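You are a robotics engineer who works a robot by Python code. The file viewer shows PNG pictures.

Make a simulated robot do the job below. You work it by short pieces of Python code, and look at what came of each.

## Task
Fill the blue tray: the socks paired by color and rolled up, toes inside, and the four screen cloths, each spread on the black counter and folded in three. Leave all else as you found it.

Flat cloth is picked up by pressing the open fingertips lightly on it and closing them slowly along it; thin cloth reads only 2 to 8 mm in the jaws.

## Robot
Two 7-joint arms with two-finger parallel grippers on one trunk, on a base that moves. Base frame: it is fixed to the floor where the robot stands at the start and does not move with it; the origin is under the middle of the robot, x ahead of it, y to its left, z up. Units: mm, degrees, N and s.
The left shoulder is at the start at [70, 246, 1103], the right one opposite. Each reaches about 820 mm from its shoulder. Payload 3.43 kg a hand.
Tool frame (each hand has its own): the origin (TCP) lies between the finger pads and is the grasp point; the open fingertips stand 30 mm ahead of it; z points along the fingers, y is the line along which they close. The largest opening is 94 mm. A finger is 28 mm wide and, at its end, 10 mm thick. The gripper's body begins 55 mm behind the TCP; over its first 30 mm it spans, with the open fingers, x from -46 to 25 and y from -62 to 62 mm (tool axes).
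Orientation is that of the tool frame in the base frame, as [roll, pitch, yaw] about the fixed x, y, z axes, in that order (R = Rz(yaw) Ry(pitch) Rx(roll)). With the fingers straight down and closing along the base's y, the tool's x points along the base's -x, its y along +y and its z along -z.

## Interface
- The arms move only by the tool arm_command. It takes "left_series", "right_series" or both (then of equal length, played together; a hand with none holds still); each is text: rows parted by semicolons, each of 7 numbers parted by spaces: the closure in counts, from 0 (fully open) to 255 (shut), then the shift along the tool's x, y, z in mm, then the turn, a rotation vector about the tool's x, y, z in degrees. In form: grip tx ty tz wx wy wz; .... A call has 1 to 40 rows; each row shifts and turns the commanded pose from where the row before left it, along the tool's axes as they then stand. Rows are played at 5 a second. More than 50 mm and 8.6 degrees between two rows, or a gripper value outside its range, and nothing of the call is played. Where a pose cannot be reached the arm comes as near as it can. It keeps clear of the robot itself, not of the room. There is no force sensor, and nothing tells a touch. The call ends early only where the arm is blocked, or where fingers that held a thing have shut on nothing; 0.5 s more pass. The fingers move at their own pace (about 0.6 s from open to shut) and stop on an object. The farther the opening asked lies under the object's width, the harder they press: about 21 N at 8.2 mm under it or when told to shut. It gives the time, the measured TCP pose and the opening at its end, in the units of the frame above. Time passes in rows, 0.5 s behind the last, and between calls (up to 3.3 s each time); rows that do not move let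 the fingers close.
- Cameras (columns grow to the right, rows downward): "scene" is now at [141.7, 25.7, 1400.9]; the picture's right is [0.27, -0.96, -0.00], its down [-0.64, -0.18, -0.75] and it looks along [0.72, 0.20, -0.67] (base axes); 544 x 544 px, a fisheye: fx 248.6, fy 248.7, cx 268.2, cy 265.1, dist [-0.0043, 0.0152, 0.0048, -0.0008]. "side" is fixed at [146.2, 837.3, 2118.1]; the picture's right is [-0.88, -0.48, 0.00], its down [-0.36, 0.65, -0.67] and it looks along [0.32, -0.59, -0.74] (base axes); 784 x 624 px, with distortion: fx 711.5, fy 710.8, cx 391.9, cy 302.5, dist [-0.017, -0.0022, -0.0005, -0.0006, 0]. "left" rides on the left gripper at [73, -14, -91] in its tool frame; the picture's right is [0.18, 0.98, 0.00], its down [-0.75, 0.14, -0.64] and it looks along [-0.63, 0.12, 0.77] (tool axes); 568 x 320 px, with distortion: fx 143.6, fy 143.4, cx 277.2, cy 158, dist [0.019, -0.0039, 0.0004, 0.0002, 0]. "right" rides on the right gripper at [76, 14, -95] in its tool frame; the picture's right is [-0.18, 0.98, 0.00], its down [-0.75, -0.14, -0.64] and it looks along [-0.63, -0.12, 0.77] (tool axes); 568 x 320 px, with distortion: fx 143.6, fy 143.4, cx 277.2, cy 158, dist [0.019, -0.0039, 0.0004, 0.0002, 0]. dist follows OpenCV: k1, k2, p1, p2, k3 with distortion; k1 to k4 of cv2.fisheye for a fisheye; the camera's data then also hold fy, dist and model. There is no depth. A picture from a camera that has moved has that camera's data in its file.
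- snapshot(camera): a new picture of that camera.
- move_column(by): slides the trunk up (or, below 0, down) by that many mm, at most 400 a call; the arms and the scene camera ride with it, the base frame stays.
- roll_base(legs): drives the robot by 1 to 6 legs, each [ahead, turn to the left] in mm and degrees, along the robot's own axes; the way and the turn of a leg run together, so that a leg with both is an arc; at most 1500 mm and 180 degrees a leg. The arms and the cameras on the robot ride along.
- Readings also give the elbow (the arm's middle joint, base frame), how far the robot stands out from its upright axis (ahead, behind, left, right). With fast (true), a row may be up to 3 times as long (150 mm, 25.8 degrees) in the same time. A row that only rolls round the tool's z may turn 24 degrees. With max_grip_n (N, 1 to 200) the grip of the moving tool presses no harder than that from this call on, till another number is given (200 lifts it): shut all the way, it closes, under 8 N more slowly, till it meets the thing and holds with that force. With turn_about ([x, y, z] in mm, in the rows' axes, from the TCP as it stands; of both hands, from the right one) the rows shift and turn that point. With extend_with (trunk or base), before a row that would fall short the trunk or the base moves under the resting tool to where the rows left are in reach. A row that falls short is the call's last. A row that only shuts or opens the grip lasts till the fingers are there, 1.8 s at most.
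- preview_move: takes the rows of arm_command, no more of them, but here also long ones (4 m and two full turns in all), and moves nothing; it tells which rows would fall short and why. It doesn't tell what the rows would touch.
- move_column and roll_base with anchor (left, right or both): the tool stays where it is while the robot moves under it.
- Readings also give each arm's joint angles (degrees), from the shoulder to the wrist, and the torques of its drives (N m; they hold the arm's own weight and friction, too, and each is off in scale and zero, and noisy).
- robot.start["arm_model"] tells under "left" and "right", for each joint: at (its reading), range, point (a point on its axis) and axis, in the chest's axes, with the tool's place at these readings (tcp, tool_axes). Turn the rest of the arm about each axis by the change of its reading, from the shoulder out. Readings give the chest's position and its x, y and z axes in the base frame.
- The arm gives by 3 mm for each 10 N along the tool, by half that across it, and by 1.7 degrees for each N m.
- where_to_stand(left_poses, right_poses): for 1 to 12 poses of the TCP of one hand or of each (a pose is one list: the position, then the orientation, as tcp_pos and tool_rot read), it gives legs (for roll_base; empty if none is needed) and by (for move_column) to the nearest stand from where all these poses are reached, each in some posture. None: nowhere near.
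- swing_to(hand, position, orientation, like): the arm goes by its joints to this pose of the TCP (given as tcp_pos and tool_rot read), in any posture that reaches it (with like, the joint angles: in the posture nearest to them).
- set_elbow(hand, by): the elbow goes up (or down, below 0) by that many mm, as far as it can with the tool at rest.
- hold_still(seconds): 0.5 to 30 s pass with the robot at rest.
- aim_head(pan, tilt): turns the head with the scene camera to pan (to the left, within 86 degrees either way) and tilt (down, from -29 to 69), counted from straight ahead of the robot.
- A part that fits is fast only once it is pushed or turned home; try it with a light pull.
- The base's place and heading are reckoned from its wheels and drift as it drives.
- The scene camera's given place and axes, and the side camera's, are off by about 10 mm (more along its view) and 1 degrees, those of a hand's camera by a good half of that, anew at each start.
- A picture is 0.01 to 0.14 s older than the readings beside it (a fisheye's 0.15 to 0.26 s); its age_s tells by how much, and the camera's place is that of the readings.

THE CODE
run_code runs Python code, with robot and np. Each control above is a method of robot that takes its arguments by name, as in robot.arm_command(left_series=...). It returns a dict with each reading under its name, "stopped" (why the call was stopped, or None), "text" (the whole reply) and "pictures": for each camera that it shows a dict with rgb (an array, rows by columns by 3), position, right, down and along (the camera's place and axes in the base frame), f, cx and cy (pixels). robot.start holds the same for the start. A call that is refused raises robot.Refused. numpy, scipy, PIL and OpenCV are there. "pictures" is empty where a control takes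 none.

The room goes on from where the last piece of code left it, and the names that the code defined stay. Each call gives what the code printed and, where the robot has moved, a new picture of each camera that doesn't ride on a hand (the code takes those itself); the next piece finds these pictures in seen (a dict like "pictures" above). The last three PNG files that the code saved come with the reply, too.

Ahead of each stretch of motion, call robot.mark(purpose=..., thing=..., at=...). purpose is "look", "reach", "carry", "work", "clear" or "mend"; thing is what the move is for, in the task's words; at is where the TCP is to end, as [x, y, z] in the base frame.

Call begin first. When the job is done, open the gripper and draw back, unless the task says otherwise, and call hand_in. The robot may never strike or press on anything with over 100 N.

Request:
begin()

```text
The code runs in /workdir/runs/start0.
time: 0.0
left_tcp_pos: [436.8, 220.3, 1358.1]
left_tool_rot: [-180.0, -0.2, -179.9]
left_finger_gap: 94.0
left_joint angles: [165.8, 14.8, 32.7, 56.6, 86.5, 160.5, 128.5]
left_joint torques: [10.76, 0.07, 2.61, -6.42, 0.09, 0.18, -0.1]
left_elbow: [164.0, 305.0, 1372.0]
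right_tcp_pos: [417.1, -169.0, 1353.7]
right_tool_rot: [-179.8, 0.2, 179.8]
right_finger_gap: 94.0
right_joint angles: [164.8, 16.4, 45.4, 61.8, 43.3, -157.9, 100.3]
right_joint torques: [9.61, -0.08, 4.19, -6.26, 0.03, 0.0, 0.05]
right_elbow: [165.0, -308.0, 1371.0]
trunk travel left (down, up): [-683.0, 157.0]
robot x, y, heading: [3.5, -2.2, 0.1]
stands out: [500.0, 270.0, 380.0, 390.0]
chest position: [0.2, -0.0, 1102.6]
chest axes: [[1.0, 0.0, -0.0002], [0.0, 1.0, 0.0001], [0.0002, -0.0001, 1.0]]
head pan, tilt: [15.8, 41.7]
at 0 s; pictures: scene, side
```

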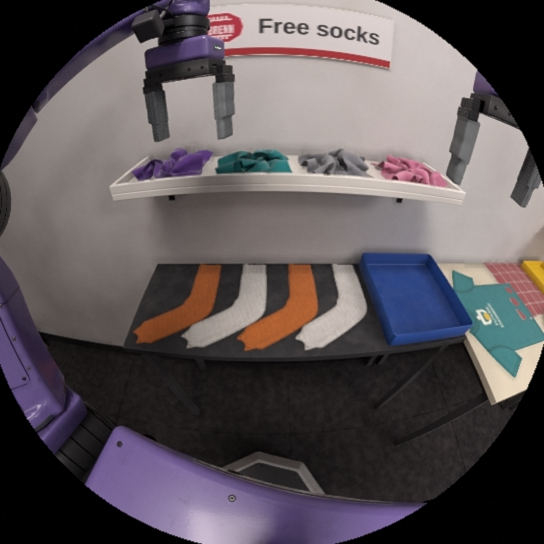

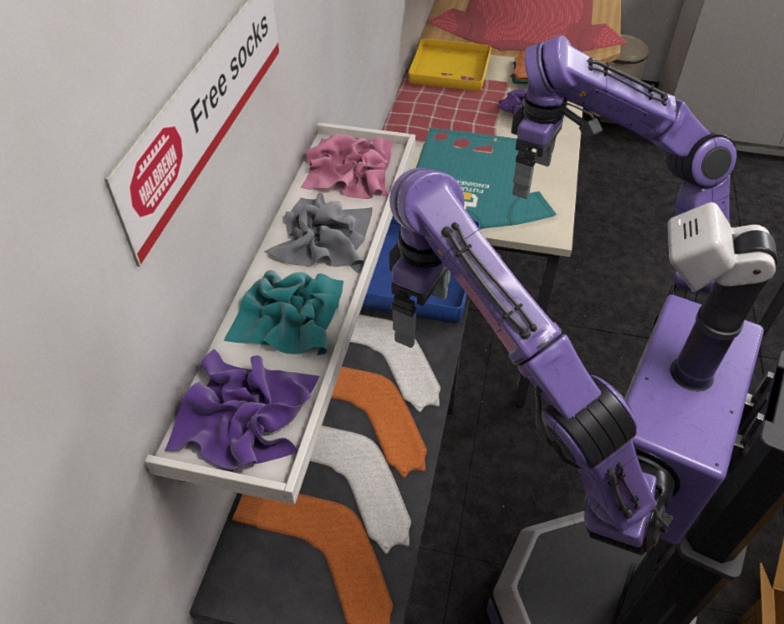

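```python
import cv2, json
from PIL import Image
print(robot.start.keys())
for k,v in robot.start.items():
    if k not in('pictures','text'):
        print(k, v)
for k,p in robot.start['pictures'].items():
    print(k,{a:(b if a!='rgb' else b.shape) for a,b in p.items()})
print([m for m in dir(robot) if not m.startswith('_')])
import os
print(os.getcwd(), os.listdir('.'))
```

```text
dict_keys(['stopped', 'text', 'time', 'left_tcp_pos', 'left_tool_rot', 'left_finger_gap', 'left_joint angles', 'left_joint torques', 'left_elbow', 'right_tcp_pos', 'right_tool_rot', 'right_finger_gap', 'right_joint angles', 'right_joint torques', 'right_elbow', 'trunk travel left (down, up)', 'robot x, y, heading', 'stands out', 'chest position', 'chest axes', 'head pan, tilt', 'pictures', 'arm_model'])
stopped None
time 0.0
left_tcp_pos [436.8, 220.3, 1358.1]
left_tool_rot [-180.0, -0.2, -179.9]
left_finger_gap 94.0
left_joint angles [165.8, 14.8, 32.7, 56.6, 86.5, 160.5, 128.5]
left_joint torques [10.76, 0.07, 2.61, -6.42, 0.09, 0.18, -0.1]
left_elbow [164.0, 305.0, 1372.0]
right_tcp_pos [417.1, -169.0, 1353.7]
right_tool_rot [-179.8, 0.2, 179.8]
right_finger_gap 94.0
right_joint angles [164.8, 16.4, 45.4, 61.8, 43.3, -157.9, 100.3]
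right_joint torques [9.61, -0.08, 4.19, -6.26, 0.03, 0.0, 0.05]
right_elbow [165.0, -308.0, 1371.0]
trunk travel left (down, up) [-683.0, 157.0]
robot x, y, heading [3.5, -2.2, 0.1]
stands out [500.0, 270.0, 380.0, 390.0]
chest position [0.2, -0.0, 1102.6]
chest axes [[1.0, 0.0, -0.0002], [0.0, 1.0, 0.0001], [0.0002, -0.0001, 1.0]]
head pan, tilt [15.8, 41.7]
arm_model {'left': {'at': [165.76, 14.78, 32.71, 56.61, 86.5, 160.53, 128.52], 'range': [[-66.0, 170.0], [-23.0, 147.0], [-147.0, 147.0], [2.0, 144.0], [-164.0, 164.0], [-164.0, 164.0], [-172.0, 172.0]], 'point': [[69.8, 177.1, 0.1], [69.8, 246.4, 0.1], [90.5, 268.5, 81.5], [163.8, 304.7, 269.3], [245.8, 287.9, 342.3], [436.8, 220.6, 445.7], [436.7, 220.6, 390.7]], 'axis': [[0.0, -1.0, 0.0001], [-0.9693, 0.0, 0.2459], [-0.2377, -0.2551, -0.9372], [0.4711, 0.8135, -0.341], [-0.8401, 0.2959, -0.4546], [-0.6775, 0.5377, 0.5018], [0.0027, 0.0004, 1.0]], 'slides': [False, False, False, False, False, False, False], 'tcp': [436.3, 220.5, 255.7], 'tool_axes': [[-1.0, -0.0026, 0.0027], [-0.0026, 1.0, -0.0003], [-0.0027, -0.0004, -1.0]]}, 'right': {'at': [164.76, 16.43, 45.38, 61.84, 43.34, -157.91, 100.3], 'range': [[-66.0, 170.0], [-23.0, 147.0], [-147.0, 147.0], [2.0, 144.0], [-164.0, 164.0], [-164.0, 164.0], [-172.0, 172.0]], 'point': [[69.8, -177.0, 0.1], [69.8, -246.2, 0.1], [91.7, -270.8, 80.5], [164.4, -307.8, 268.4], [242.4, -274.6, 340.1], [416.0, -168.1, 441.4], [416.2, -168.3, 386.4]], 'axis': [[0.0, -1.0, 0.0001], [0.9649, 0.0, -0.2626], [0.2519, -0.2827, 0.9255], [-0.6346, 0.6738, 0.3785], [0.763, 0.4684, 0.4454], [0.8543, 0.1496, -0.4979], [0.0034, -0.004, -1.0]], 'slides': [False, False, False, False, False, False, False], 'tcp': [416.6, -168.8, 251.4], 'tool_axes': [[-1.0, 0.0039, -0.0034], [0.0039, 1.0, -0.004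], [0.0034, -0.004, -1.0]]}}
scene {'position': array([ 141.7,   25.7, 1400.9]), 'right': array([ 2.715e-01, -9.624e-01, -1.000e-04]), 'down': array([-0.6408, -0.1806, -0.7462]), 'along': array([ 0.7181,  0.2027, -0.6657]), 'f': 248.6, 'cx': 268.2, 'cy': 265.1, 'fy': 248.7, 'dist': array([-0.0043,  0.0152,  0.0048, -0.0008]), 'model': 'fisheye', 'age_s': 0.247, 'rgb': (544, 544, 3)}
right {'position': array([ 340.7, -153.4, 1449. ]), 'right': array([ 0.1877,  0.9822, -0.0038]), 'down': array([ 0.7513, -0.1411,  0.6447]), 'along': array([ 0.6327, -0.1238, -0.7644]), 'f': 143.6, 'cx': 277.2, 'cy': 158.0, 'fy': 143.4, 'dist': array([ 0.019 , -0.0039,  0.0004,  0.0002,  0.    ]), 'model': 'radial', 'age_s': 0.081, 'rgb': (320, 568, 3)}
left {'position': array([ 364.5,  207.6, 1449.2]), 'right': array([-1.868e-01,  9.824e-01, -2.000e-04]), 'down': array([0.7554, 0.1438, 0.6394]), 'along': array([ 0.6281,  0.1193, -0.769 ]), 'f': 143.6, 'cx': 277.2, 'cy': 158.0, 'fy': 143.4, 'dist': array([ 0.019 , -0.0039,  0.0004,  0.0002,  0.    ]), 'model': 'radial', 'age_s': 0.099, 'rgb': (320, 568, 3)}
side {'position': array([ 146.2,  837.3, 2118.1]), 'right': array([-0.8766, -0.4812,  0.    ]), 'down': array([-0.356 ,  0.6485, -0.6728]), 'along': array([ 0.3238, -0.5898, -0.7398]), 'f': 711.5, 'cx': 391.9, 'cy': 302.5, 'fy': 710.8, 'dist': array([-0.017 , -0.0022, -0.0005, -0.0006,  0.    ]), 'model': 'radial', 'age_s': 0.094, 'rgb': (624, 784, 3)}
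['Refused', 'start']
/workdir/runs/start0 ['now.json', '.link', '.new', '.mark', '.shown', 'printed.txt', 'pics']
at 0 s; pictures: none, as the robot has not moved
```

```python
from scipy.spatial.transform import Rotation as Rot
def Kof(p): return np.array([[p['f'],0,p['cx']],[0,p.get('fy',p['f']),p['cy']],[0,0,1.]])
def Rc(p): 
    M=np.array([p['right'],p['down'],p['along']],float)
    u,s,vt=np.linalg.svd(M); return u@vt
def ray(p,uv):
    uv=np.array(uv,float).reshape(-1,1,2)
    if p['model']=='fisheye':
        K=Kof(p); x=(uv[:,0,0]-K[0,2])/K[0,0]; y=(uv[:,0,1]-K[1,2])/K[1,1]
        td=np.hypot(x,y); th=td.copy(); k=p['dist']
        for i in range(20):
            f=th*(1+k[0]*th**2+k[1]*th**4+k[2]*th**6+k[3]*th**8)-td
            df=1+3*k[0]*th**2+5*k[1]*th**4+7*k[2]*th**6+9*k[3]*th**8
            th-=f/df
        s=np.sin(th)/np.maximum(td,1e-9)
        d=np.c_[x*s,y*s,np.cos(th)]
    else:
        n=cv2.undistortPointsIter(uv,Kof(p),np.array(p['dist'],float),None,None,(cv2.TERM_CRITERIA_COUNT|cv2.TERM_CRITERIA_EPS,50,1e-8))[:,0]
        d=np.c_[n,np.ones(len(n))]; d/=np.linalg.norm(d,axis=1)[:,None]
    return d@Rc(p)
def proj(p,P):
    P=np.array(P,float).reshape(-1,3); c=(P-p['position'])@Rc(p).T
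    K=Kof(p); k=p['dist']
    if p['model']=='fisheye':
        r=np.hypot(c[:,0],c[:,1]); th=np.arctan2(r,c[:,2])
        td=th*(1+k[0]*th**2+k[1]*th**4+k[2]*th**6+k[3]*th**8)
        s=td/np.maximum(r,1e-9)
        return np.c_[c[:,0]*s*K[0,0]+K[0,2],c[:,1]*s*K[1,1]+K[1,2]]
    z=np.where(c[:,2]>1e-3,c[:,2],np.nan)
    x=c[:,0]/z;y=c[:,1]/z;r2=x*x+y*y
    r2=np.where(r2>6.5,np.nan,r2)
    f=1+k[0]*r2+k[1]*r2*r2+k[4]*r2**3
    xd=x*f+2*k[2]*x*y+k[3]*(r2+2*x*x); yd=y*f+k[2]*(r2+2*y*y)+2*k[3]*x*y
    return np.c_[xd*K[0,0]+K[0,2],yd*K[1,1]+K[1,2]]
def onz(p,uv,z):
    d=ray(p,uv); t=(z-p['position'][2])/d[:,2]
    return p['position']+d*t[:,None]
def tri(*obs):
    A=np.zeros((3,3));b=np.zeros(3);L=[]
    for p,uv in obs:
        d=ray(p,uv)[0]; M=np.eye(3)-np.outer(d,d); A+=M;b+=M@p['position'];L.append((M,p['position']))
    X=np.linalg.solve(A,b)
    return X.round(1),[round(float(np.linalg.norm(M@(X-o))),1) for M,o in L]
def save(name,im): Image.fromarray(im).save(name)
def crop(p,box,s,name=None,grid=20):
    x0,y0,x1,y1=box
    im=cv2.resize(p['rgb'][y0:y1,x0:x1],None,fx=s,fy=s,interpolation=cv2.INTER_CUBIC).copy()
    if grid:
        for x in range(-(-x0//grid)*grid,x1,grid):
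            X=int((x-x0+.5)*s); cv2.line(im,(X,0),(X,8),(255,255,0),1); cv2.putText(im,str(x),(X-10,20),0,.35,(255,255,0),1)
        for y in range(-(-y0//grid)*grid,y1,grid):
            Y=int((y-y0+.5)*s); cv2.line(im,(0,Y),(8,Y),(255,255,0),1); cv2.putText(im,str(y),(10,Y+4),0,.35,(255,255,0),1)
    if name: save(name,im)
    return im
def ortho(p,z,xr,yr,s=1.5,name=None,grid=50,gain=1.0):
    # top view: up=+x, left=+y
    xs=np.arange(xr[1],xr[0],-1/s); ys=np.arange(yr[1],yr[0],-1/s)
    X,Y=np.meshgrid(xs,ys,indexing='ij')
    uv=proj(p,np.c_[X.ravel(),Y.ravel(),np.full(X.size,z)])
    uv=np.nan_to_num(uv,nan=-10).astype(np.float32).reshape(X.shape+(2,))
    im=cv2.remap(p['rgb'],uv[...,0],uv[...,1],cv2.INTER_CUBIC)
    if gain!=1: im=np.clip(255*(im/255.)**(1/gain),0,255).astype(np.uint8)
    if grid:
        ov=im.copy()
        for x in range(int(-(-xr[0]//grid)*grid),int(xr[1]),grid):
            r=int(round((xr[1]-x)*s)); cv2.line(ov,(0,r),(im.shape[1],r),(255,255,0),1)
        for y in range(int(-(-yr[0]//grid)*grid),int(yr[1]),grid):
            c=int(round((yr[1]-y)*s)); cv2.line(ov,(c,0),(c,im.shape[0]),(255,255,0),1)
        im=cv2.addWeighted(im,.75,ov,.25,0)
        for x in range(int(-(-xr[0]//grid)*grid),int(xr[1]),grid):
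            r=int(round((xr[1]-x)*s)); cv2.putText(im,str(x),(2,r-2),0,.4,(0,255,255),1)
        for y in range(int(-(-yr[0]//grid)*grid),int(yr[1]),grid):
            c=int(round((yr[1]-y)*s)); cv2.putText(im,str(y),(c+2,12),0,.4,(0,255,255),1)
    if name: save(name,im)
    return im
S0=robot.start['pictures']
crop(S0['scene'],(100,130,544,420),3,'a.png')
crop(S0['side'],(130,100,500,624),2,'b.png')
save('c.png',np.vstack([cv2.resize(S0[k]['rgb'],None,fx=2,fy=2,interpolation=cv2.INTER_CUBIC) for k in('left','right')]))
```

```text
at 0 s; pictures: a.png, b.png, c.png
```

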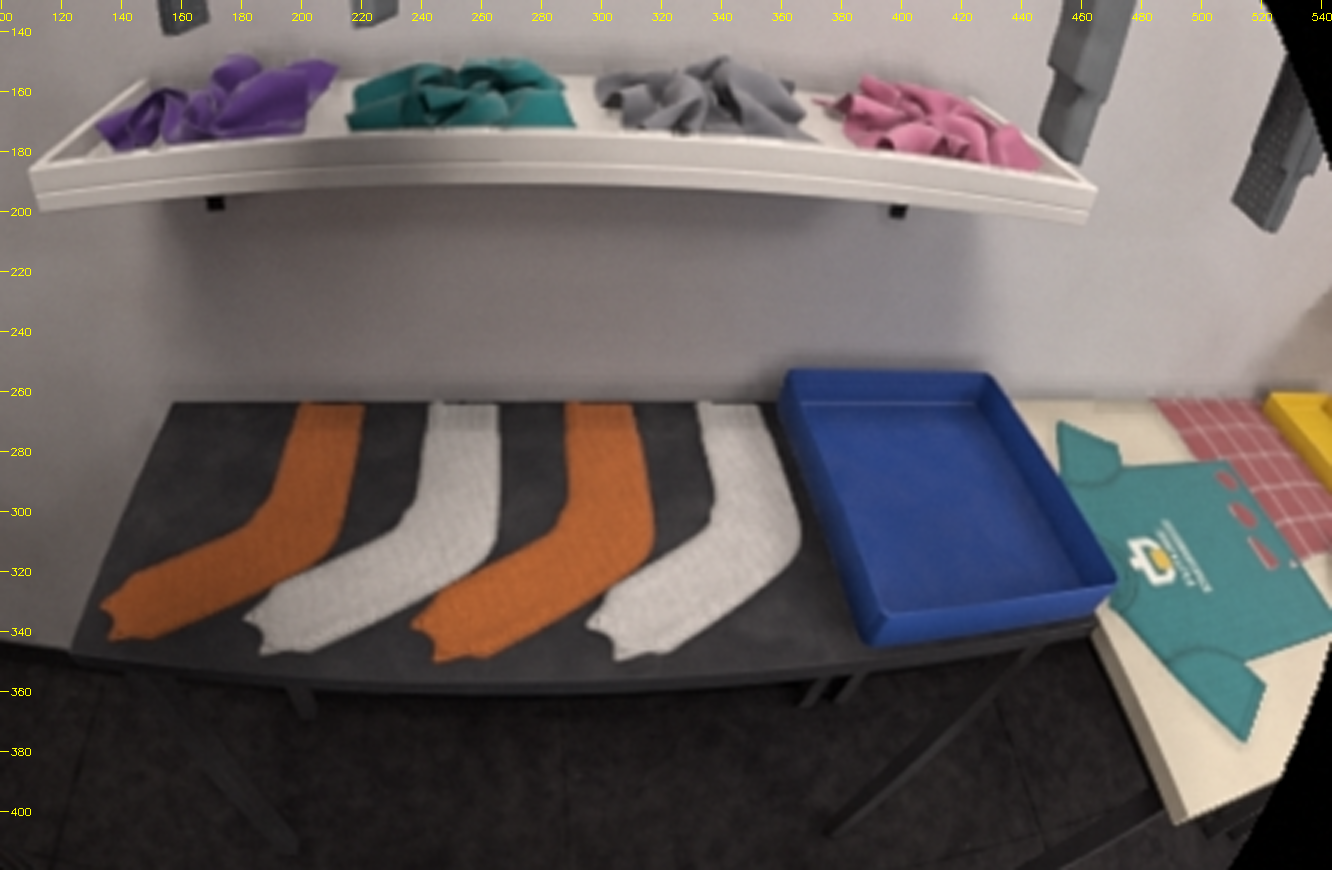

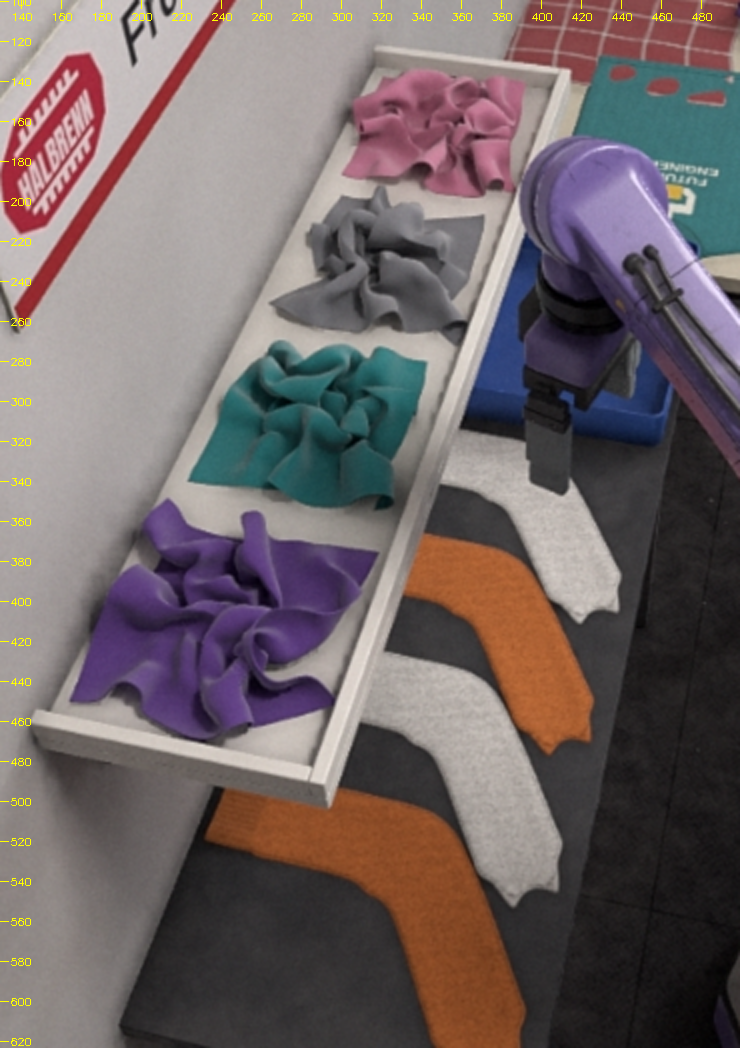

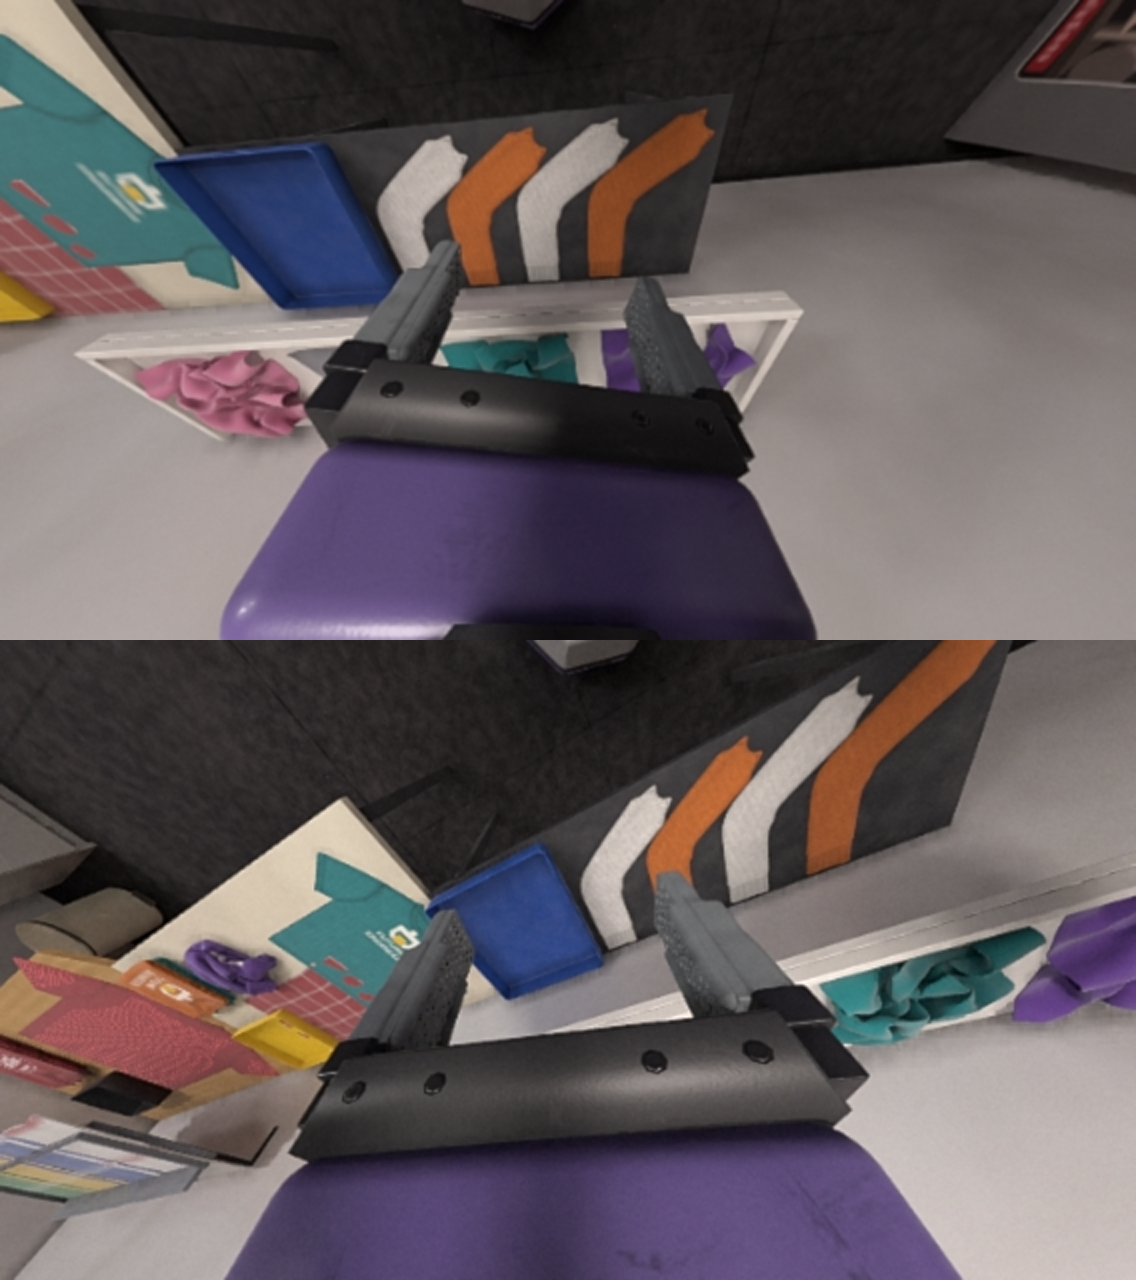

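```python
from scipy.optimize import least_squares
A=lambda X,Y:(100+X/3-.5,130+Y/3-.5)
B=lambda X,Y:(130+X/2-.5,100+Y/2-.5)
Lc=lambda X,Y:(X/2-.5,Y/2-.5)
Rr=lambda X,Y:(X/2-.5,(Y-640)/2-.5)
obs={
'cFL':dict(scene=A(173,403),side=B(120,1026),left=Lc(689,272),right=Rr(951,824)),
'cNL':dict(scene=A(70,652),left=Lc(732,93)),
's1a':dict(scene=A(99,606),left=Lc(714,130)),
's1b':dict(scene=A(108,639),left=Lc(706,109)),
's2a':dict(scene=A(243,619),side=B(514,907),left=Lc(628,138),right=Rr(873,697)),
's2b':dict(scene=A(260,654),side=B(558,890),left=Lc(617,119),right=Rr(859,677)),
's3a':dict(scene=A(411,625),side=B(549,754),left=Lc(546,147),right=Rr(762,752)),
's3b':dict(scene=A(434,661),side=B(590,740),left=Lc(531,128),right=Rr(747,737)),
's4a':dict(scene=A(586,624),side=B(581,622),left=Lc(467,157),right=Rr(671,800)),
's4b':dict(scene=A(616,660),side=B(618,610),left=Lc(449,136),right=Rr(656,786)),
's1cL':dict(scene=A(301,404),side=B(205,840),left=Lc(620,275),right=Rr(849,861)),
's1cR':dict(scene=A(364,405),left=Lc(589,277),right=Rr(807,875)),
's2cL':dict(scene=A(430,404),left=Lc(558,279),right=Rr(768,890)),
'shNL':dict(scene=A(31,169),side=B(328,790),left=Lc(802,313)),
'shNR':dict(scene=A(1097,188),side=B(570,70),left=Lc(76,354)),
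'shFL':dict(scene=A(146,79),side=B(33,714)),
'shFR':dict(scene=A(972,96),side=B(376,46),left=Lc(222,440)),
'tblN':dict(scene=A(1181,824),right=Rr(345,798),side=(573,252)),
}
for k,o in obs.items(): print(k,tri(*[(S0[c],uv) for c,uv in o.items()]))
def adj(p,d):
    q=dict(p); R=Rot.from_rotvec(np.radians(d[3:])).as_matrix()@Rc(p)
    q['right'],q['down'],q['along']=R; q['position']=p['position']+Rc(p).T@d[:3]; return q
cams=['scene','side','left','right']; sig={'scene':[7,7,12,.7,.7,.7],'side':[7,7,12,.7,.7,.7],'left':[3,3,5,.4,.4,.4],'right':[3,3,5,.4,.4,.4]}
names=list(obs); X0=np.array([tri(*[(S0[c],uv) for c,uv in obs[k].items()])[0] for k in names])
flat=[i for i,n in enumerate(names) if n[0]=='c' or n[1].isdigit()]
sh=[i for i,n in enumerate(names) if n.startswith('sh')]
def res(v):
    D=v[:24].reshape(4,6); X=v[24:].reshape(-1,3); r=[]
    P={c:adj(S0[c],D[i]) for i,c in enumerate(cams)}
    for i,c in enumerate(cams): r+=list(D[i]/sig[c])
    for i,k in enumerate(names):
        for c,uv in obs[k].items(): r+=list((proj(P[c],X[i])[0]-uv)/.7)
    r+=list((X[flat,2]-X[flat,2].mean())/2); r+=list((X[sh,2]-X[sh,2].mean())/1)
    return np.array(r)
so=least_squares(res,np.r_[np.zeros(24),X0.ravel()],loss='soft_l1')
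D=so.x[:24].reshape(4,6); print(D.round(2)); 
for n,x in zip(names,so.x[24:].reshape(-1,3)): print(n,x.round(1))
print(np.abs(so.fun).max(), so.cost)
CAL={c:D[i].copy() for i,c in enumerate(cams)}
```

```text
cFL (array([677.9, 623.1, 799.7]), [4.9, 1.0, 4.4, 4.4])
cNL (array([325.1, 527.4, 792.3]), [6.5, 6.5])
s1a (array([381.6, 520.7, 802.8]), [6.3, 6.3])
s1b (array([354.7, 492.3, 796. ]), [6.5, 6.5])
s2a (array([422.1, 360.4, 807.1]), [5.7, 2.4, 4.7, 3.5])
s2b (array([394. , 327.4, 807.3]), [5.2, 4.0, 8.6, 4.9])
s3a (array([467.2, 205.1, 807.2]), [3.7, 3.6, 4.9, 5.3])
s3b (array([439. , 172.3, 807.8]), [4.3, 4.9, 7.4, 4.5])
s4a (array([513.6,  50.5, 806.7]), [3.3, 7.0, 8.5, 5.1])
s4b (array([483.5,  17.8, 807.7]), [2.8, 6.9, 8.5, 3.0])
s1cL (array([717.2, 445.9, 807.7]), [4.2, 0.5, 1.5, 3.0])
s1cR (array([739.1, 369.9, 804.6]), [4.3, 2.3, 3.6])
s2cL (array([760.6, 291.4, 806.3]), [4.7, 1.6, 3.3])
shNL (array([ 493.9,  494.8, 1219.8]), [5.6, 7.7, 8.6])
shNR (array([ 733.1, -323.7, 1216.2]), [6.2, 10.6, 14.8])
shFL (array([ 702.1,  552.1, 1223.6]), [0.5, 0.5])
shFR (array([ 939.4, -261. , 1216.2]), [6.5, 10.5, 15.1])
tblN (array([ 386.2, -596.7,  799.8]), [6.4, 4.5, 7.8])
[[ 3.250e+00  6.000e+00  8.280e+00 -2.500e-01 -2.000e-02  1.500e-01]
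 [-5.350e+00 -1.005e+01  6.920e+00  6.900e-01  1.000e-01 -9.000e-02]
 [ 1.860e+00 -2.300e-01 -1.242e+01  3.500e-01  1.000e-02  6.200e-01]
 [-1.200e-01 -8.000e-02  2.470e+00  1.600e-01 -1.000e-02 -2.700e-01]]
cFL [685.2 629.7 793.6]
cNL [323.  519.3 796.7]
s1a [380.9 519.7 797.2]
s1b [353.  486.9 796.8]
s2a [426.9 363.8 796.8]
s2b [397.7 329.9 797.6]
s3a [472.7 206.7 796.8]
s3b [443.6 173.2 797.3]
s4a [518.9  50.1 796.9]
s4b [488.8  16.8 797.1]
s1cL [725.6 451.1 797.1]
s1cR [746.9 372.8 796.8]
s2cL [770.3 294.2 797. ]
shNL [ 494.9  500.4 1215.9]
shNR [ 734.5 -321.1 1215.8]
shFL [ 710.9  553.8 1215.8]
shFR [ 942.3 -258.8 1215.8]
tblN [ 392.6 -603.2  780.9]
2.7367603434034447 18.22653452519051
at 0 s; pictures: none, as the robot has not moved
```

```python
TH=16.25
def Rz(a): return Rot.from_euler('z',a,degrees=True).as_matrix()
RW=Rz(TH)   # work frame W -> base
def toW(p):
    q=dict(p)
    for k in('position','right','down','along'): q[k]=RW.T@np.array(p[k],float)
    return q
def camW(name,p): return toW(adj(p,CAL[name]))
W0={c:camW(c,S0[c]) for c in cams}
for n,x in zip(names,so.x[24:].reshape(-1,3)): print(n,(RW.T@x).round(1))
ortho(W0['scene'],797,(400,900),(-650,470),1.3,'a.png',gain=1.4)
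ortho(W0['side'],797,(400,900),(-650,470),1.3,'b.png',gain=1.4)
ortho(W0['side'],1195,(580,880),(-550,380),1.6,'c.png',gain=1.2)
```

```text
cFL [834.1 412.8 793.6]
cNL [455.5 408.2 796.7]
s1a [511.1 392.3 797.2]
s1b [475.1 368.7 796.8]
s2a [511.6 229.8 796.8]
s2b [474.1 205.4 797.6]
s3a [511.7  66.1 796.8]
s3b [474.3  42.2 797.3]
s4a [512.2 -97.1 796.9]
s4b [ 474.  -120.6  797.1]
s1cL [822.9 230.  797.1]
s1cR [821.4 148.9 796.8]
s2cL [821.9  66.9 797. ]
shNL [ 615.1  341.9 1215.9]
shNR [ 615.3 -513.8 1215.8]
shFL [ 837.5  332.7 1215.8]
shFR [ 832.2 -512.2 1215.8]
tblN [ 208.1 -689.   780.9]
at 0 s; pictures: a.png, b.png, c.png
```

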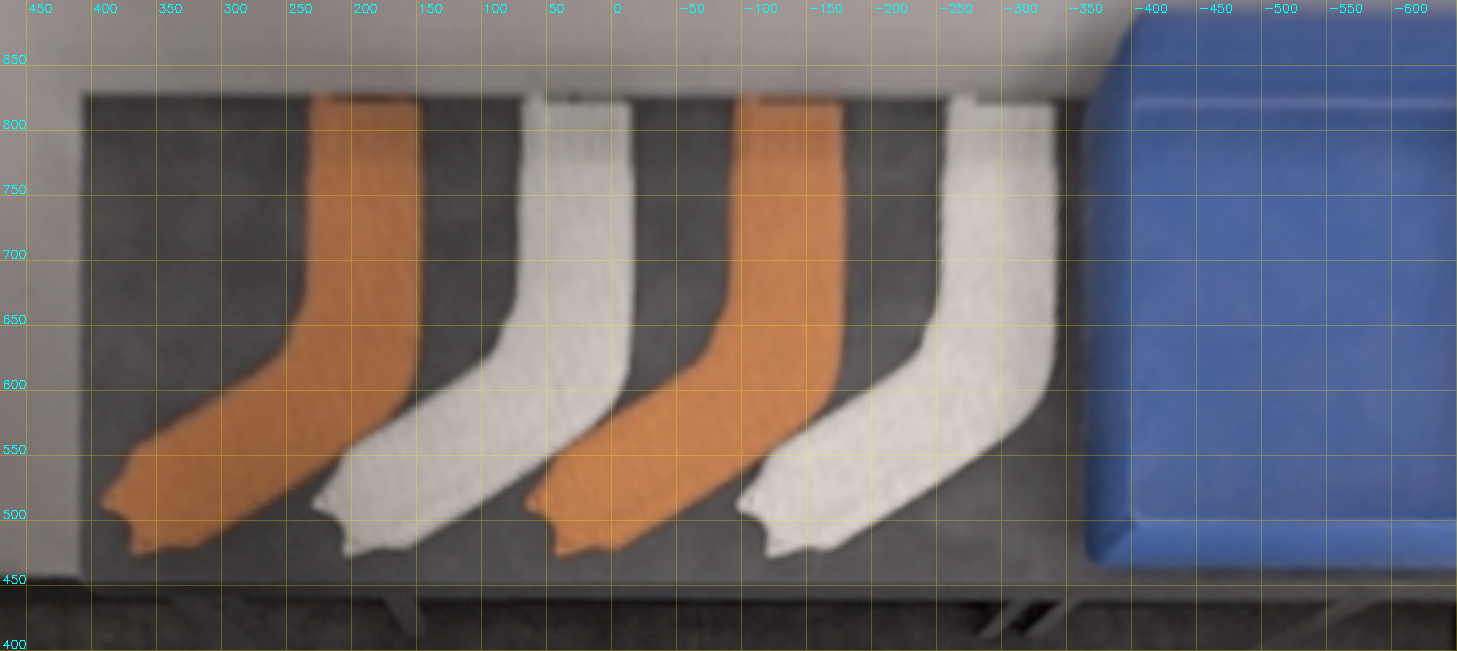

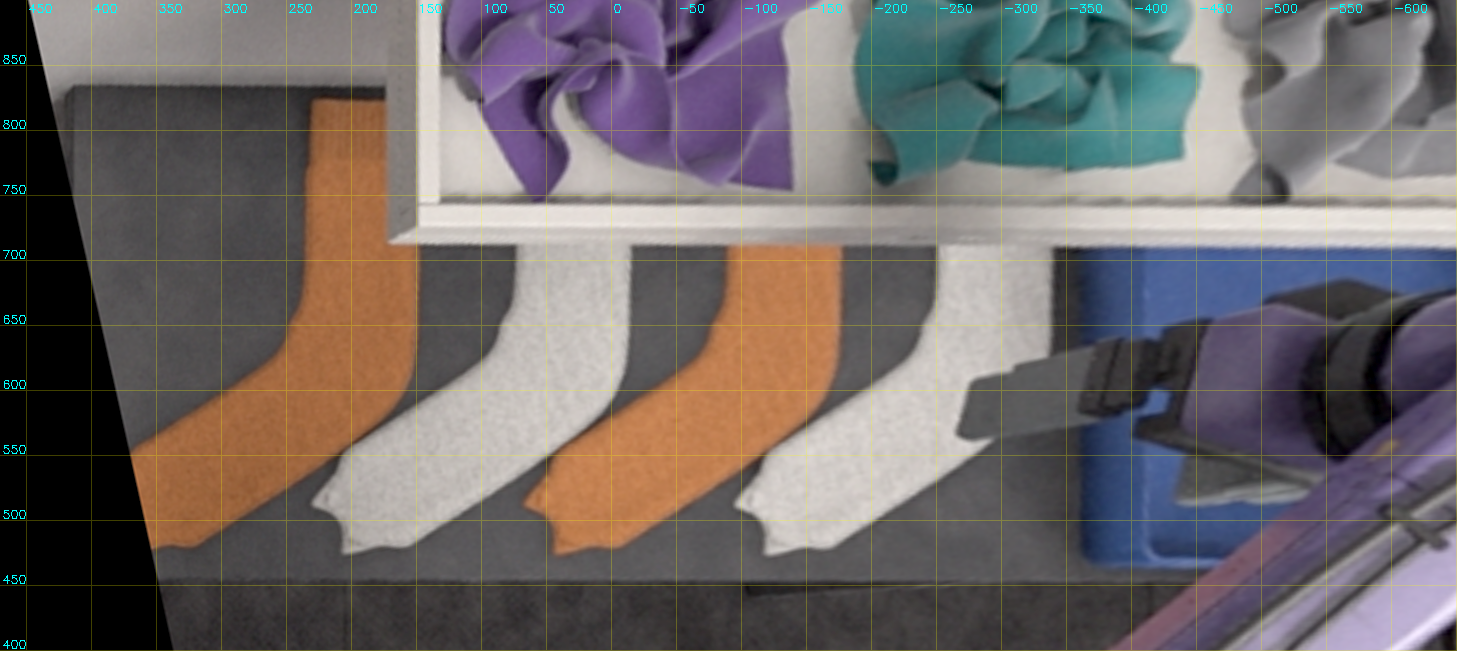

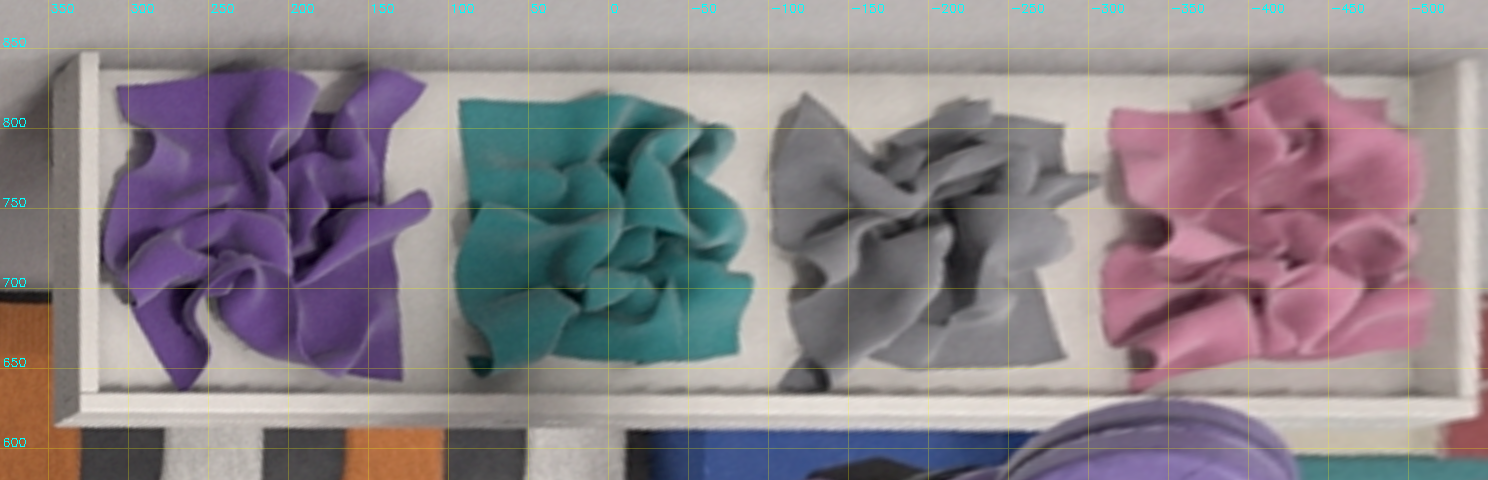

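```python
for n,o in {'trNL':dict(scene=A(869,620),left=Lc(326,143),right=Rr(541,845)),
 'trNR':dict(scene=A(1117,581),left=Lc(156,162),right=Rr(428,910)),
 'trFR':dict(scene=A(990,373),left=Lc(283,308),right=Rr(507,998)),
 'trFL':dict(scene=A(787,370),right=Rr(603,962)),
 'shNLbot':dict(scene=A(39,211),side=B(330,806),left=Lc(785,292)),
 'brk':dict(scene=A(216,210),scene2=A(216,210)),
 }.items():
    if n=='brk':
        for uv in (A(216,210),A(898,217),A(39,211),A(1087,223)):
            d=ray(W0['scene'],uv)[0]; o0=W0['scene']['position']
            print(n,[ (o0+d*(u-o0[0])/d[0]).round(0) for u in (615,650,700,830)])
        continue
    print(n,tri(*[(W0[c],uv) for c,uv in o.items()]))
AM=robot.start['arm_model']
def rotm(a,t):
    a=a/np.linalg.norm(a); K=np.array([[0,-a[2],a[1]],[a[2],0,-a[0]],[-a[1],a[0],0]])
    return np.eye(3)+np.sin(t)*K+(1-np.cos(t))*K@K
ARM={h:dict(q0=np.array(AM[h]['at']),rng=np.array(AM[h]['range']),P=np.array(AM[h]['point']),A=np.array(AM[h]['axis']),tcp=np.array(AM[h]['tcp']),T=np.array(AM[h]['tool_axes']).T) for h in('left','right')}
def fk(h,q):
    m=ARM[h]; R=np.eye(3); t=np.zeros(3); Ps=[];As=[]
    for i in range(7):
        Ps.append(R@m['P'][i]+t); As.append(R@m['A'][i])
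        Ri=rotm(m['A'][i],np.radians(q[i]-m['q0'][i])); ti=m['P'][i]-Ri@m['P'][i]
        t=R@ti+t; R=R@Ri
    return R@m['tcp']+t,R@m['T'],np.array(Ps),np.array(As)
for h in ARM:
    P=ARM[h]['P']; print(h,np.linalg.norm(P[3]-P[1]),np.linalg.norm(P[5]-P[3]),np.linalg.norm(ARM[h]['tcp']-P[5]))
    p,R,Ps,As=fk(h,[0,0,0,2,0,0,0]); print(p.round(),R.round(2),Ps.round(),As.round(2))
print(open('now.json').read()[:600])
crop(S0['side'],(380,20,784,624),2,'a.png')
```

```text
trNL (array([ 469. , -362.8,  820.9]), [11.6, 10.4, 9.4])
trNR (array([ 466.9, -677.2,  849.1]), [3.8, 4.4, 2.2])
trFR (array([ 824.8, -689. ,  843.3]), [4.4, 2.7, 3.8])
trFL (array([ 808.1, -363.6,  858.6]), [3.6, 3.6])
shNLbot (array([ 615.4,  341.2, 1182.6]), [2.3, 2.5, 2.4])
brk [array([ 615.,  188., 1166.]), array([ 650.,  203., 1150.]), array([ 700.,  225., 1126.]), array([ 830.,  282., 1064.])]
brk [array([ 615., -320., 1167.]), array([ 650., -343., 1150.]), array([ 700., -375., 1127.]), array([ 830., -459., 1065.])]
brk [array([ 615.,  341., 1180.]), array([ 650.,  368., 1165.]), array([ 700.,  406., 1142.]), array([ 830.,  506., 1084.])]
brk [array([ 615., -518., 1183.]), array([ 650., -556., 1168.]), array([ 700., -609., 1145.]), array([ 830., -747., 1088.])]
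left 291.03870876568976 335.7361612933584 190.00068420929438
[  51.  246. -815.] [[-1.   -0.   -0.03]
 [-0.    1.   -0.  ]
 [ 0.03  0.   -1.  ]] [[  70.  177.    0.]
 [  70.  246.    0.]
 [  70.  246.  -87.]
 [  40.  246. -289.]
 [  66.  246. -397.]
 [  58.  246. -625.]
 [  56.  246. -680.]] [[ 0.   -1.    0.  ]
 [ 1.   -0.    0.  ]
 [-0.    0.    1.  ]
 [-0.    1.   -0.  ]
 [ 0.03  0.    1.  ]
 [ 0.02 -0.87  0.5 ]
 [ 0.03  0.    1.  ]]
right 291.0817926288073 335.7791685021571 190.00223682893838
[  52. -246. -815.] [[-1.    0.   -0.03]
 [ 0.    1.   -0.  ]
 [ 0.03 -0.   -1.  ]] [[  70. -177.    0.]
 [  70. -246.    0.]
 [  70. -246.  -87.]
 [  40. -246. -289.]
 [  66. -246. -397.]
 [  58. -246. -625.]
 [  56. -246. -680.]] [[ 0.   -1.    0.  ]
 [-1.    0.   -0.  ]
 [ 0.   -0.   -1.  ]
 [-0.    1.   -0.  ]
 [-0.03 -0.   -1.  ]
 [-0.02 -0.87 -0.5 ]
 [-0.03 -0.   -1.  ]]
{"scene": "pics/001_scene", "side": "pics/001_side"}
at 0 s; pictures: a.png
```

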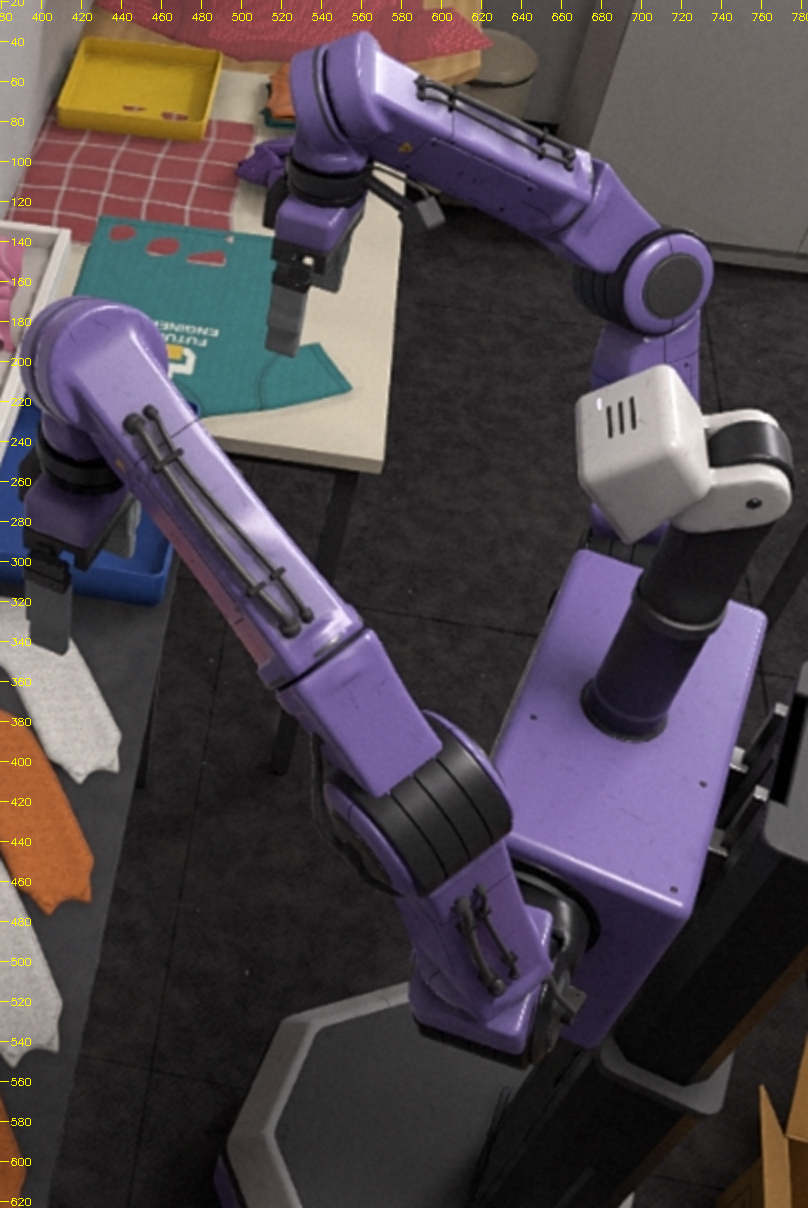

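```python
lib='''
import numpy as np
def Rx(a): return Rot.from_euler('x',a,degrees=True).as_matrix()
def Ry(a): return Rot.from_euler('y',a,degrees=True).as_matrix()
DOWN=np.diag([-1.,1,-1])
def ori(yaw=0,pitch=0,roll=0):
    # fingers down; yaw about z; pitch>0: fingers point forward; roll>0: fingers point to the left (body to the right)
    return Rz(yaw)@Rx(roll)@Ry(-pitch)@DOWN
def chestW(stand):  # stand=(u,v,heading,z)
    return np.array([stand[0],stand[1],stand[3]],float),Rz(stand[2])
def ik(h,p,R,q,stand,elb=None,it=60,w=0.05):
    c,Rcw=chestW(stand); p=Rcw.T@(np.array(p,float)-c); R=Rcw.T@R
    q=np.array(q,float); rng=ARM[h]['rng']
    for i in range(it):
        t,T,Ps,As=fk(h,q)
        e=np.r_[(p-t)/300,Rot.from_matrix(R@T.T).as_rotvec()]
        J=np.vstack([np.cross(As,t-Ps).T/300,As.T])
        n=np.linalg.norm(e)
        if n>.3: e=e*.3/n
        Ji=J.T@np.linalg.inv(J@J.T+1e-4*np.eye(6)); dq=Ji@e
        if elb is not None:
            Je=np.cross(As,Ps[3]-Ps)[:,2]/300; Je[3:]=0
            N=np.eye(7)-np.linalg.pinv(J)@J; g=N@Je
            d=g*((elb-c[2]-Ps[3][2])/300)/(g@g+w); 
            if np.abs(d).max()>.1: d*=.1/np.abs(d).max()
            if i<it-8: dq=dq+d
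        q=np.clip(q+np.degrees(dq),rng[:,0]+1,rng[:,1]-1)
        if elb is None and n<1e-4: break
    t,T,Ps,As=fk(h,q)
    return q,np.linalg.norm(p-t)+3*np.degrees(np.linalg.norm(Rot.from_matrix(R@T.T).as_rotvec()))
def boxd(P,lo,hi):
    d=np.maximum(np.array(lo)-P,P-np.array(hi)); return np.linalg.norm(np.maximum(d,0),axis=1)+np.minimum(d.max(1),0)
def handpts(h,gap=94):
    y=gap/2+10; s=1 if h=='right' else -1
    F=[(x,k*yy,z) for x in(-14,14) for k in(-1,1) for yy,z in((y,30),(gap/2,30),(y+4,-10),(y+8,-55))]
    Bd=[(x,k*62,z) for x in(-46,25) for k in(-1,1) for z in(-55,-85)]+[(x,k*58,-120) for x in(-46,30) for k in(-1,1)]
    C=[(x,s*14+k*24,z) for x,z in((64,-78),(96,-105),(88,-125)) for k in(-1,1)]
    return np.array(F,float),np.array(Bd+C,float)
ZT=797.
OBST={'shelf':((615,-515,1180),(840,342,1216)),'wall':((835,-2000,0),(900,2000,3000)),
 'brkL':((790,262,1065),(840,292,1180)),'brkR':((790,-465,1065),(840,-435,1180)),
 'trayL':((468,-690,790),(826,-682,852)),'trayR':((468,-372,790),(826,-362,852)),'trayN':((468,-690,790),(476,-362,852)),'trayF':((818,-690,790),(826,-362,852))}
def clear(h,q,stand,gap=94):
    c,Rcw=chestW(stand); t,T,Ps,As=fk(h,q); Ps=Ps@Rcw.T+c; t=Rcw@t+c; T=Rcw@T
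    S=[];r=[]
    for a,b,ra,rb in((Ps[1],Ps[3],55,60),(Ps[3],Ps[5],50,45),(Ps[5],t-135*T[:,2],58,45)):
        for s in np.linspace(0,1,9): S.append(a+(b-a)*s); r.append(ra+(rb-ra)*s)
    F,Bd=handpts(h,gap); n=len(S)
    S=np.vstack([S,Bd@T.T+t]); r=np.r_[r,np.zeros(len(Bd))]
    out={k:float((boxd(S,*b)-r).min()) for k,b in OBST.items()}
    out['top']=float((boxd(S,(453,-700,760),(835,411,ZT))-r).min())
    Fw=F@T.T+t
    for k,b in OBST.items(): out[k]=min(out[k],float(boxd(Fw,*b).min()))
    k=min(out,key=out.get)
    return k,round(out[k]),Ps[3].round()
'''
exec(lib)
q0={h:ARM[h]['q0'] for h in ARM}
def chain(h,poses,q,stand,elb=None,show=True):
    for p,R in poses:
        q,e=ik(h,p,R,q,stand,elb)
        if show: print(h,np.round(p),'err',round(e,1),q.round(),clear(h,q,stand,50))
    return q
for zc in (1103,1000):
  st=(173,3,20,zc); print(st)
  for elb in (None,1080):
    print('elb',elb)
    chain('right',[((560,-100,950),ori(10,20)),((775,26,880),ori(0,15)),((775,26,827),ori(0,12)),((770,-100,920),ori(0,20)),((760,-330,920),ori(0,20)),((775,-300,830),ori(0,12)),((775,189,827),ori(0,12))],q0['right'],st,elb)
    chain('left',[((480,200,950),ori(-30)),((520,172,827),ori(-58)),((520,-154,920),ori(-58)),((520,-154,827),ori(-58)),((520,335,827),ori(-58))],q0['left'],st,elb)
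print(onz(W0['side'],[(775,570),(770,620),(490,610),(520,528),(585,513)],300).round())
```

```text
(173, 3, 20, 1103)
elb None
right [ 560 -100  950] err 122.5 [ 145.   83.   43.  143.  -69. -102.  114.] ('shelf', 3, array([ 467., -455., 1136.]))
right [775  26 880] err 0.0 [116.  32.  49.  95. -65. -70.  97.] ('shelf', -44, array([ 593., -251., 1200.]))
right [775  26 827] err 0.0 [109.  31.  49.  91. -67. -66.  94.] ('shelf', -46, array([ 604., -239., 1172.]))
right [ 770 -100  920] err 0.0 [132.  57.  40. 113. -74. -74.  92.] ('shelf', -26, array([ 539., -373., 1202.]))
right [ 760 -330  920] err 0.0 [ 152.  110.   38.  114.  -80. -106.   63.] ('shelf', 23, array([ 401., -472., 1019.]))
right [ 775 -300  830] err 0.0 [156.  83.   6. 104. -76. -71.  59.] ('trayR', 23, array([ 462., -459., 1128.]))
right [775 189 827] err 0.0 [103.  -2.  46.  57. -45. -68.  89.] ('shelf', -13, array([ 580.,  -76., 1148.]))
left [480 200 950] err 0.1 [158.   9.  37. 127. 137.  51. 171.] ('shelf', 83, array([ 265.,  330., 1362.]))
left [520 172 827] err 0.0 [135.  -4.  35. 115. 127.  37. 160.] ('top', 85, array([ 373.,  300., 1290.]))
left [ 520 -154  920] err 113.7 [111. -22.  79.  71.  89.  90. 171.] ('shelf', -1, array([ 428.,  214., 1191.]))
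left [ 520 -154  827] err 113.5 [ 77. -22.  84.  68.  47. 104. 169.] ('top', 67, array([ 435.,  216., 1041.]))
left [520 335 827] err 0.0 [ 85.  55.  81. 116.  53.  95. 135.] ('top', 85, array([ 255.,  531., 1083.]))
elb 1080
right [ 560 -100  950] err 115.6 [  48.   82.  139.  143.  -67. -116.  119.] ('shelf', 9, array([ 475., -451., 1080.]))
right [775  26 880] err 0.0 [  84.   42.   91.   95.  -78. -100.  105.] ('wall', 30, array([ 601., -285., 1080.]))
right [775  26 827] err 0.0 [ 86.  40.  82.  91. -79. -90. 101.] ('wall', 26, array([ 604., -276., 1080.]))
right [ 770 -100  920] err 0.0 [  78.   66.  103.  113.  -80. -103.   99.] ('shelf', 23, array([ 543., -394., 1080.]))
right [ 760 -330  920] err 0.0 [114. 102.  68. 114. -77. -92.  61.] ('shelf', 23, array([ 398., -485., 1080.]))
right [ 775 -300  830] err 0.0 [ 81.  89.  85. 104. -79. -79.  60.] ('trayR', 23, array([ 454., -464., 1095.]))
right [775 189 827] err 0.0 [ 87.   7.  78.  57. -72. -88.  99.] ('wall', 26, array([ 597., -109., 1080.]))
left [480 200 950] err 2.9 [ 81.  39. 105. 127.  44. 127. 171.] ('shelf', 83, array([ 327.,  491., 1071.]))
left [520 172 827] err 0.0 [ 86.  30.  79. 115.  53.  96. 159.] ('top', 85, array([ 362.,  461., 1080.]))
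left [ 520 -154  920] err 111.1 [ 85. -22.  94.  70.  45. 116. 164.] ('shelf', 29, array([ 442.,  218., 1083.]))
left [ 520 -154  827] err 114.8 [ 82. -22.  80.  68.  56.  98. 171.] ('top', 74, array([ 440.,  218., 1063.]))
left [520 335 827] err 0.0 [ 84.  55.  82. 116.  52.  96. 135.] ('top', 85, array([ 255.,  531., 1080.]))
(173, 3, 20, 1000)
elb None
right [ 560 -100  950] err 41.9 [ 160.   75.   53.  143.  -39. -110.  113.] ('shelf', 45, array([ 463., -444., 1087.]))
right [775  26 880] err 0.0 [125.  34.  54.  94. -52. -84.  96.] ('shelf', 3, array([ 575., -266., 1132.]))
right [775  26 827] err 0.0 [119.  34.  53.  93. -55. -79.  94.] ('shelf', 16, array([ 587., -259., 1109.]))
right [ 770 -100  920] err 0.0 [139.  58.  48. 110. -58. -90.  91.] ('shelf', 23, array([ 522., -381., 1118.]))
right [ 760 -330  920] err 0.0 [ 157.  101.   46.  111.  -62. -121.   72.] ('shelf', 23, array([ 426., -474.,  959.]))
right [ 775 -300  830] err 0.0 [ 153.   92.   31.  106.  -66. -101.   67.] ('trayR', 23, array([ 446., -468.,  994.]))
right [775 189 827] err 0.0 [113.   1.  51.  60. -38. -80.  91.] ('wall', 26, array([ 574.,  -93., 1096.]))
left [480 200 950] err 3.1 [152.  30.  56. 121. 113.  85. 171.] ('shelf', 83, array([ 243.,  423., 1223.]))
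left [520 172 827] err 0.0 [133.  19.  53. 118. 104.  68. 159.] ('top', 85, array([ 334.,  398., 1181.]))
left [ 520 -154  920] err 102.3 [125. -22.  86.  66.  96. 100. 164.] ('shelf', 5, array([ 401.,  204., 1144.]))
left [ 520 -154  827] err 108.0 [102. -22.  86.  70.  72. 101. 171.] ('shelf', 96, array([ 438.,  217., 1052.]))
left [520 335 827] err 0.0 [110.  55.  71. 118.  68.  99. 132.] ('top', 85, array([ 248.,  528., 1055.]))
elb 1080
right [ 560 -100  950] err 41.5 [ 154.   76.   59.  143.  -39. -112.  115.] ('shelf', 45, array([ 468., -444., 1080.]))
right [775  26 880] err 0.0 [112.  40.  73.  94. -59. -97. 103.] ('wall', 30, array([ 592., -282., 1080.]))
right [775  26 827] err 0.0 [112.  38.  63.  93. -59. -87.  98.] ('wall', 26, array([ 595., -271., 1080.]))
right [ 770 -100  920] err 0.0 [ 125.   63.   66.  110.  -60. -100.   96.] ('shelf', 23, array([ 534., -388., 1080.]))
right [ 760 -330  920] err 6.5 [ 42. 106. 146. 111. -58. -92.  60.] ('shelf', 27, array([ 396., -479., 1066.]))
right [ 775 -300  830] err 11.1 [ 35.  92. 146. 106. -65. -98.  65.] ('trayR', 20, array([ 445., -469., 1008.]))
right [775 189 827] err 0.0 [109.   4.  59.  60. -45. -85.  95.] ('wall', 26, array([ 584., -103., 1080.]))
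left [480 200 950] err 4.6 [107.  39.  99. 121.  69. 123. 171.] ('shelf', 83, array([ 318.,  487., 1075.]))
left [520 172 827] err 0.0 [109.  30.  75. 118.  75.  93. 159.] ('top', 85, array([ 352.,  456., 1080.]))
left [ 520 -154  920] err 107.3 [109. -22.  97.  66.  67. 115. 162.] ('shelf', 8, array([ 429.,  214., 1086.]))
left [ 520 -154  827] err 108.8 [107. -22.  83.  70.  80.  96. 171.] ('shelf', 89, array([ 433.,  215., 1071.]))
left [520 335 827] err 0.0 [118.  53.  62. 118.  75.  93. 134.] ('top', 85, array([ 248.,  522., 1080.]))
[[-428. -134.  300.]
 [-401.   -1.  300.]
 [ 278.  120.  300.]
 [ 227. -109.  300.]
 [  59. -190.  300.]]
at 0 s; pictures: none, as the robot has not moved
```

```python
def test(h,poses,st,q=None):
    q=q0[h] if q is None else q; worst=0; cl=999; mg=999
    pp=None
    for p,R in poses:
        q,e=ik(h,p,R,q,st); worst=max(worst,e); c=clear(h,q,st,50)
        cl=min(cl,c[1]); mg=min(mg,(q-ARM[h]['rng'][:,0]).min(),(ARM[h]['rng'][:,1]-q).min())
    return round(worst),cl,round(mg)
RP=[((650,-100,930),ori(10,20)),((775,26,880),ori(15,15)),((775,26,827),ori(0,12)),((765,-50,915),ori(0,22)),((750,-340,915),ori(0,22)),((775,-300,830),ori(0,12)),((750,-100,900),ori(0,20)),((775,189,827),ori(0,15)),((765,100,915),ori(0,22)),((775,-137,827),ori(0,15))]
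LP=[((480,200,950),ori(-30)),((515,180,827),ori(-58)),((515,100,915),ori(-58)),((490,-190,915),ori(-58)),((515,-146,827),ori(-58)),((515,100,900),ori(-58)),((515,343,827),ori(-58)),((515,17,827),ori(-58))]
for u in (150,190,230):
  for v in (0,-60):
    for hd in (0,8):
      for z in (960,1020):
        st=(u,v,hd,z); print(st,test('right',RP,st),test('left',LP,st))
```

```text
(150, 0, 0, 960) (86, 15, 6) (61, 41, 1)
(150, 0, 0, 1020) (1041, -29, 1) (32, 67, 1)
(150, 0, 8, 960) (279, -31, 1) (35, 66, 1)
(150, 0, 8, 1020) (1184, -30, 1) (46, 56, 1)
(150, -60, 0, 960) (1368, -30, 1) (23, 67, 1)
(150, -60, 0, 1020) (234, -4, 1) (6, 67, 1)
(150, -60, 8, 960) (1370, -28, 1) (2, 67, 1)
(150, -60, 8, 1020) (125, 14, 9) (1, 67, 1)
(190, 0, 0, 960) (658, -55, 1) (104, 19, 1)
(190, 0, 0, 1020) (222, -37, 1) (46, 67, 1)
(190, 0, 8, 960) (0, 15, 6) (28, 67, 1)
(190, 0, 8, 1020) (0, 1, 6) (71, 49, 1)
(190, -60, 0, 960) (431, -50, 1) (68, 41, 1)
(190, -60, 0, 1020) (351, -55, 1) (11, 67, 1)
(190, -60, 8, 960) (235, -48, 1) (53, 46, 1)
(190, -60, 8, 1020) (1025, -48, 1) (7, 67, 1)
(230, 0, 0, 960) (51, 0, 1) (114, 13, 1)
(230, 0, 0, 1020) (47, -3, 1) (78, 47, 1)
(230, 0, 8, 960) (0, 8, 10) (139, -2, 1)
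(230, 0, 8, 1020) (0, -23, 9) (92, 52, 1)
(230, -60, 0, 960) (183, -31, 1) (104, 27, 1)
(230, -60, 0, 1020) (248, -49, 1) (83, 48, 1)
(230, -60, 8, 960) (90, -24, 1) (77, 34, 1)
(230, -60, 8, 1020) (83, -22, 1) (22, 67, 1)
at 0 s; pictures: none, as the robot has not moved
```

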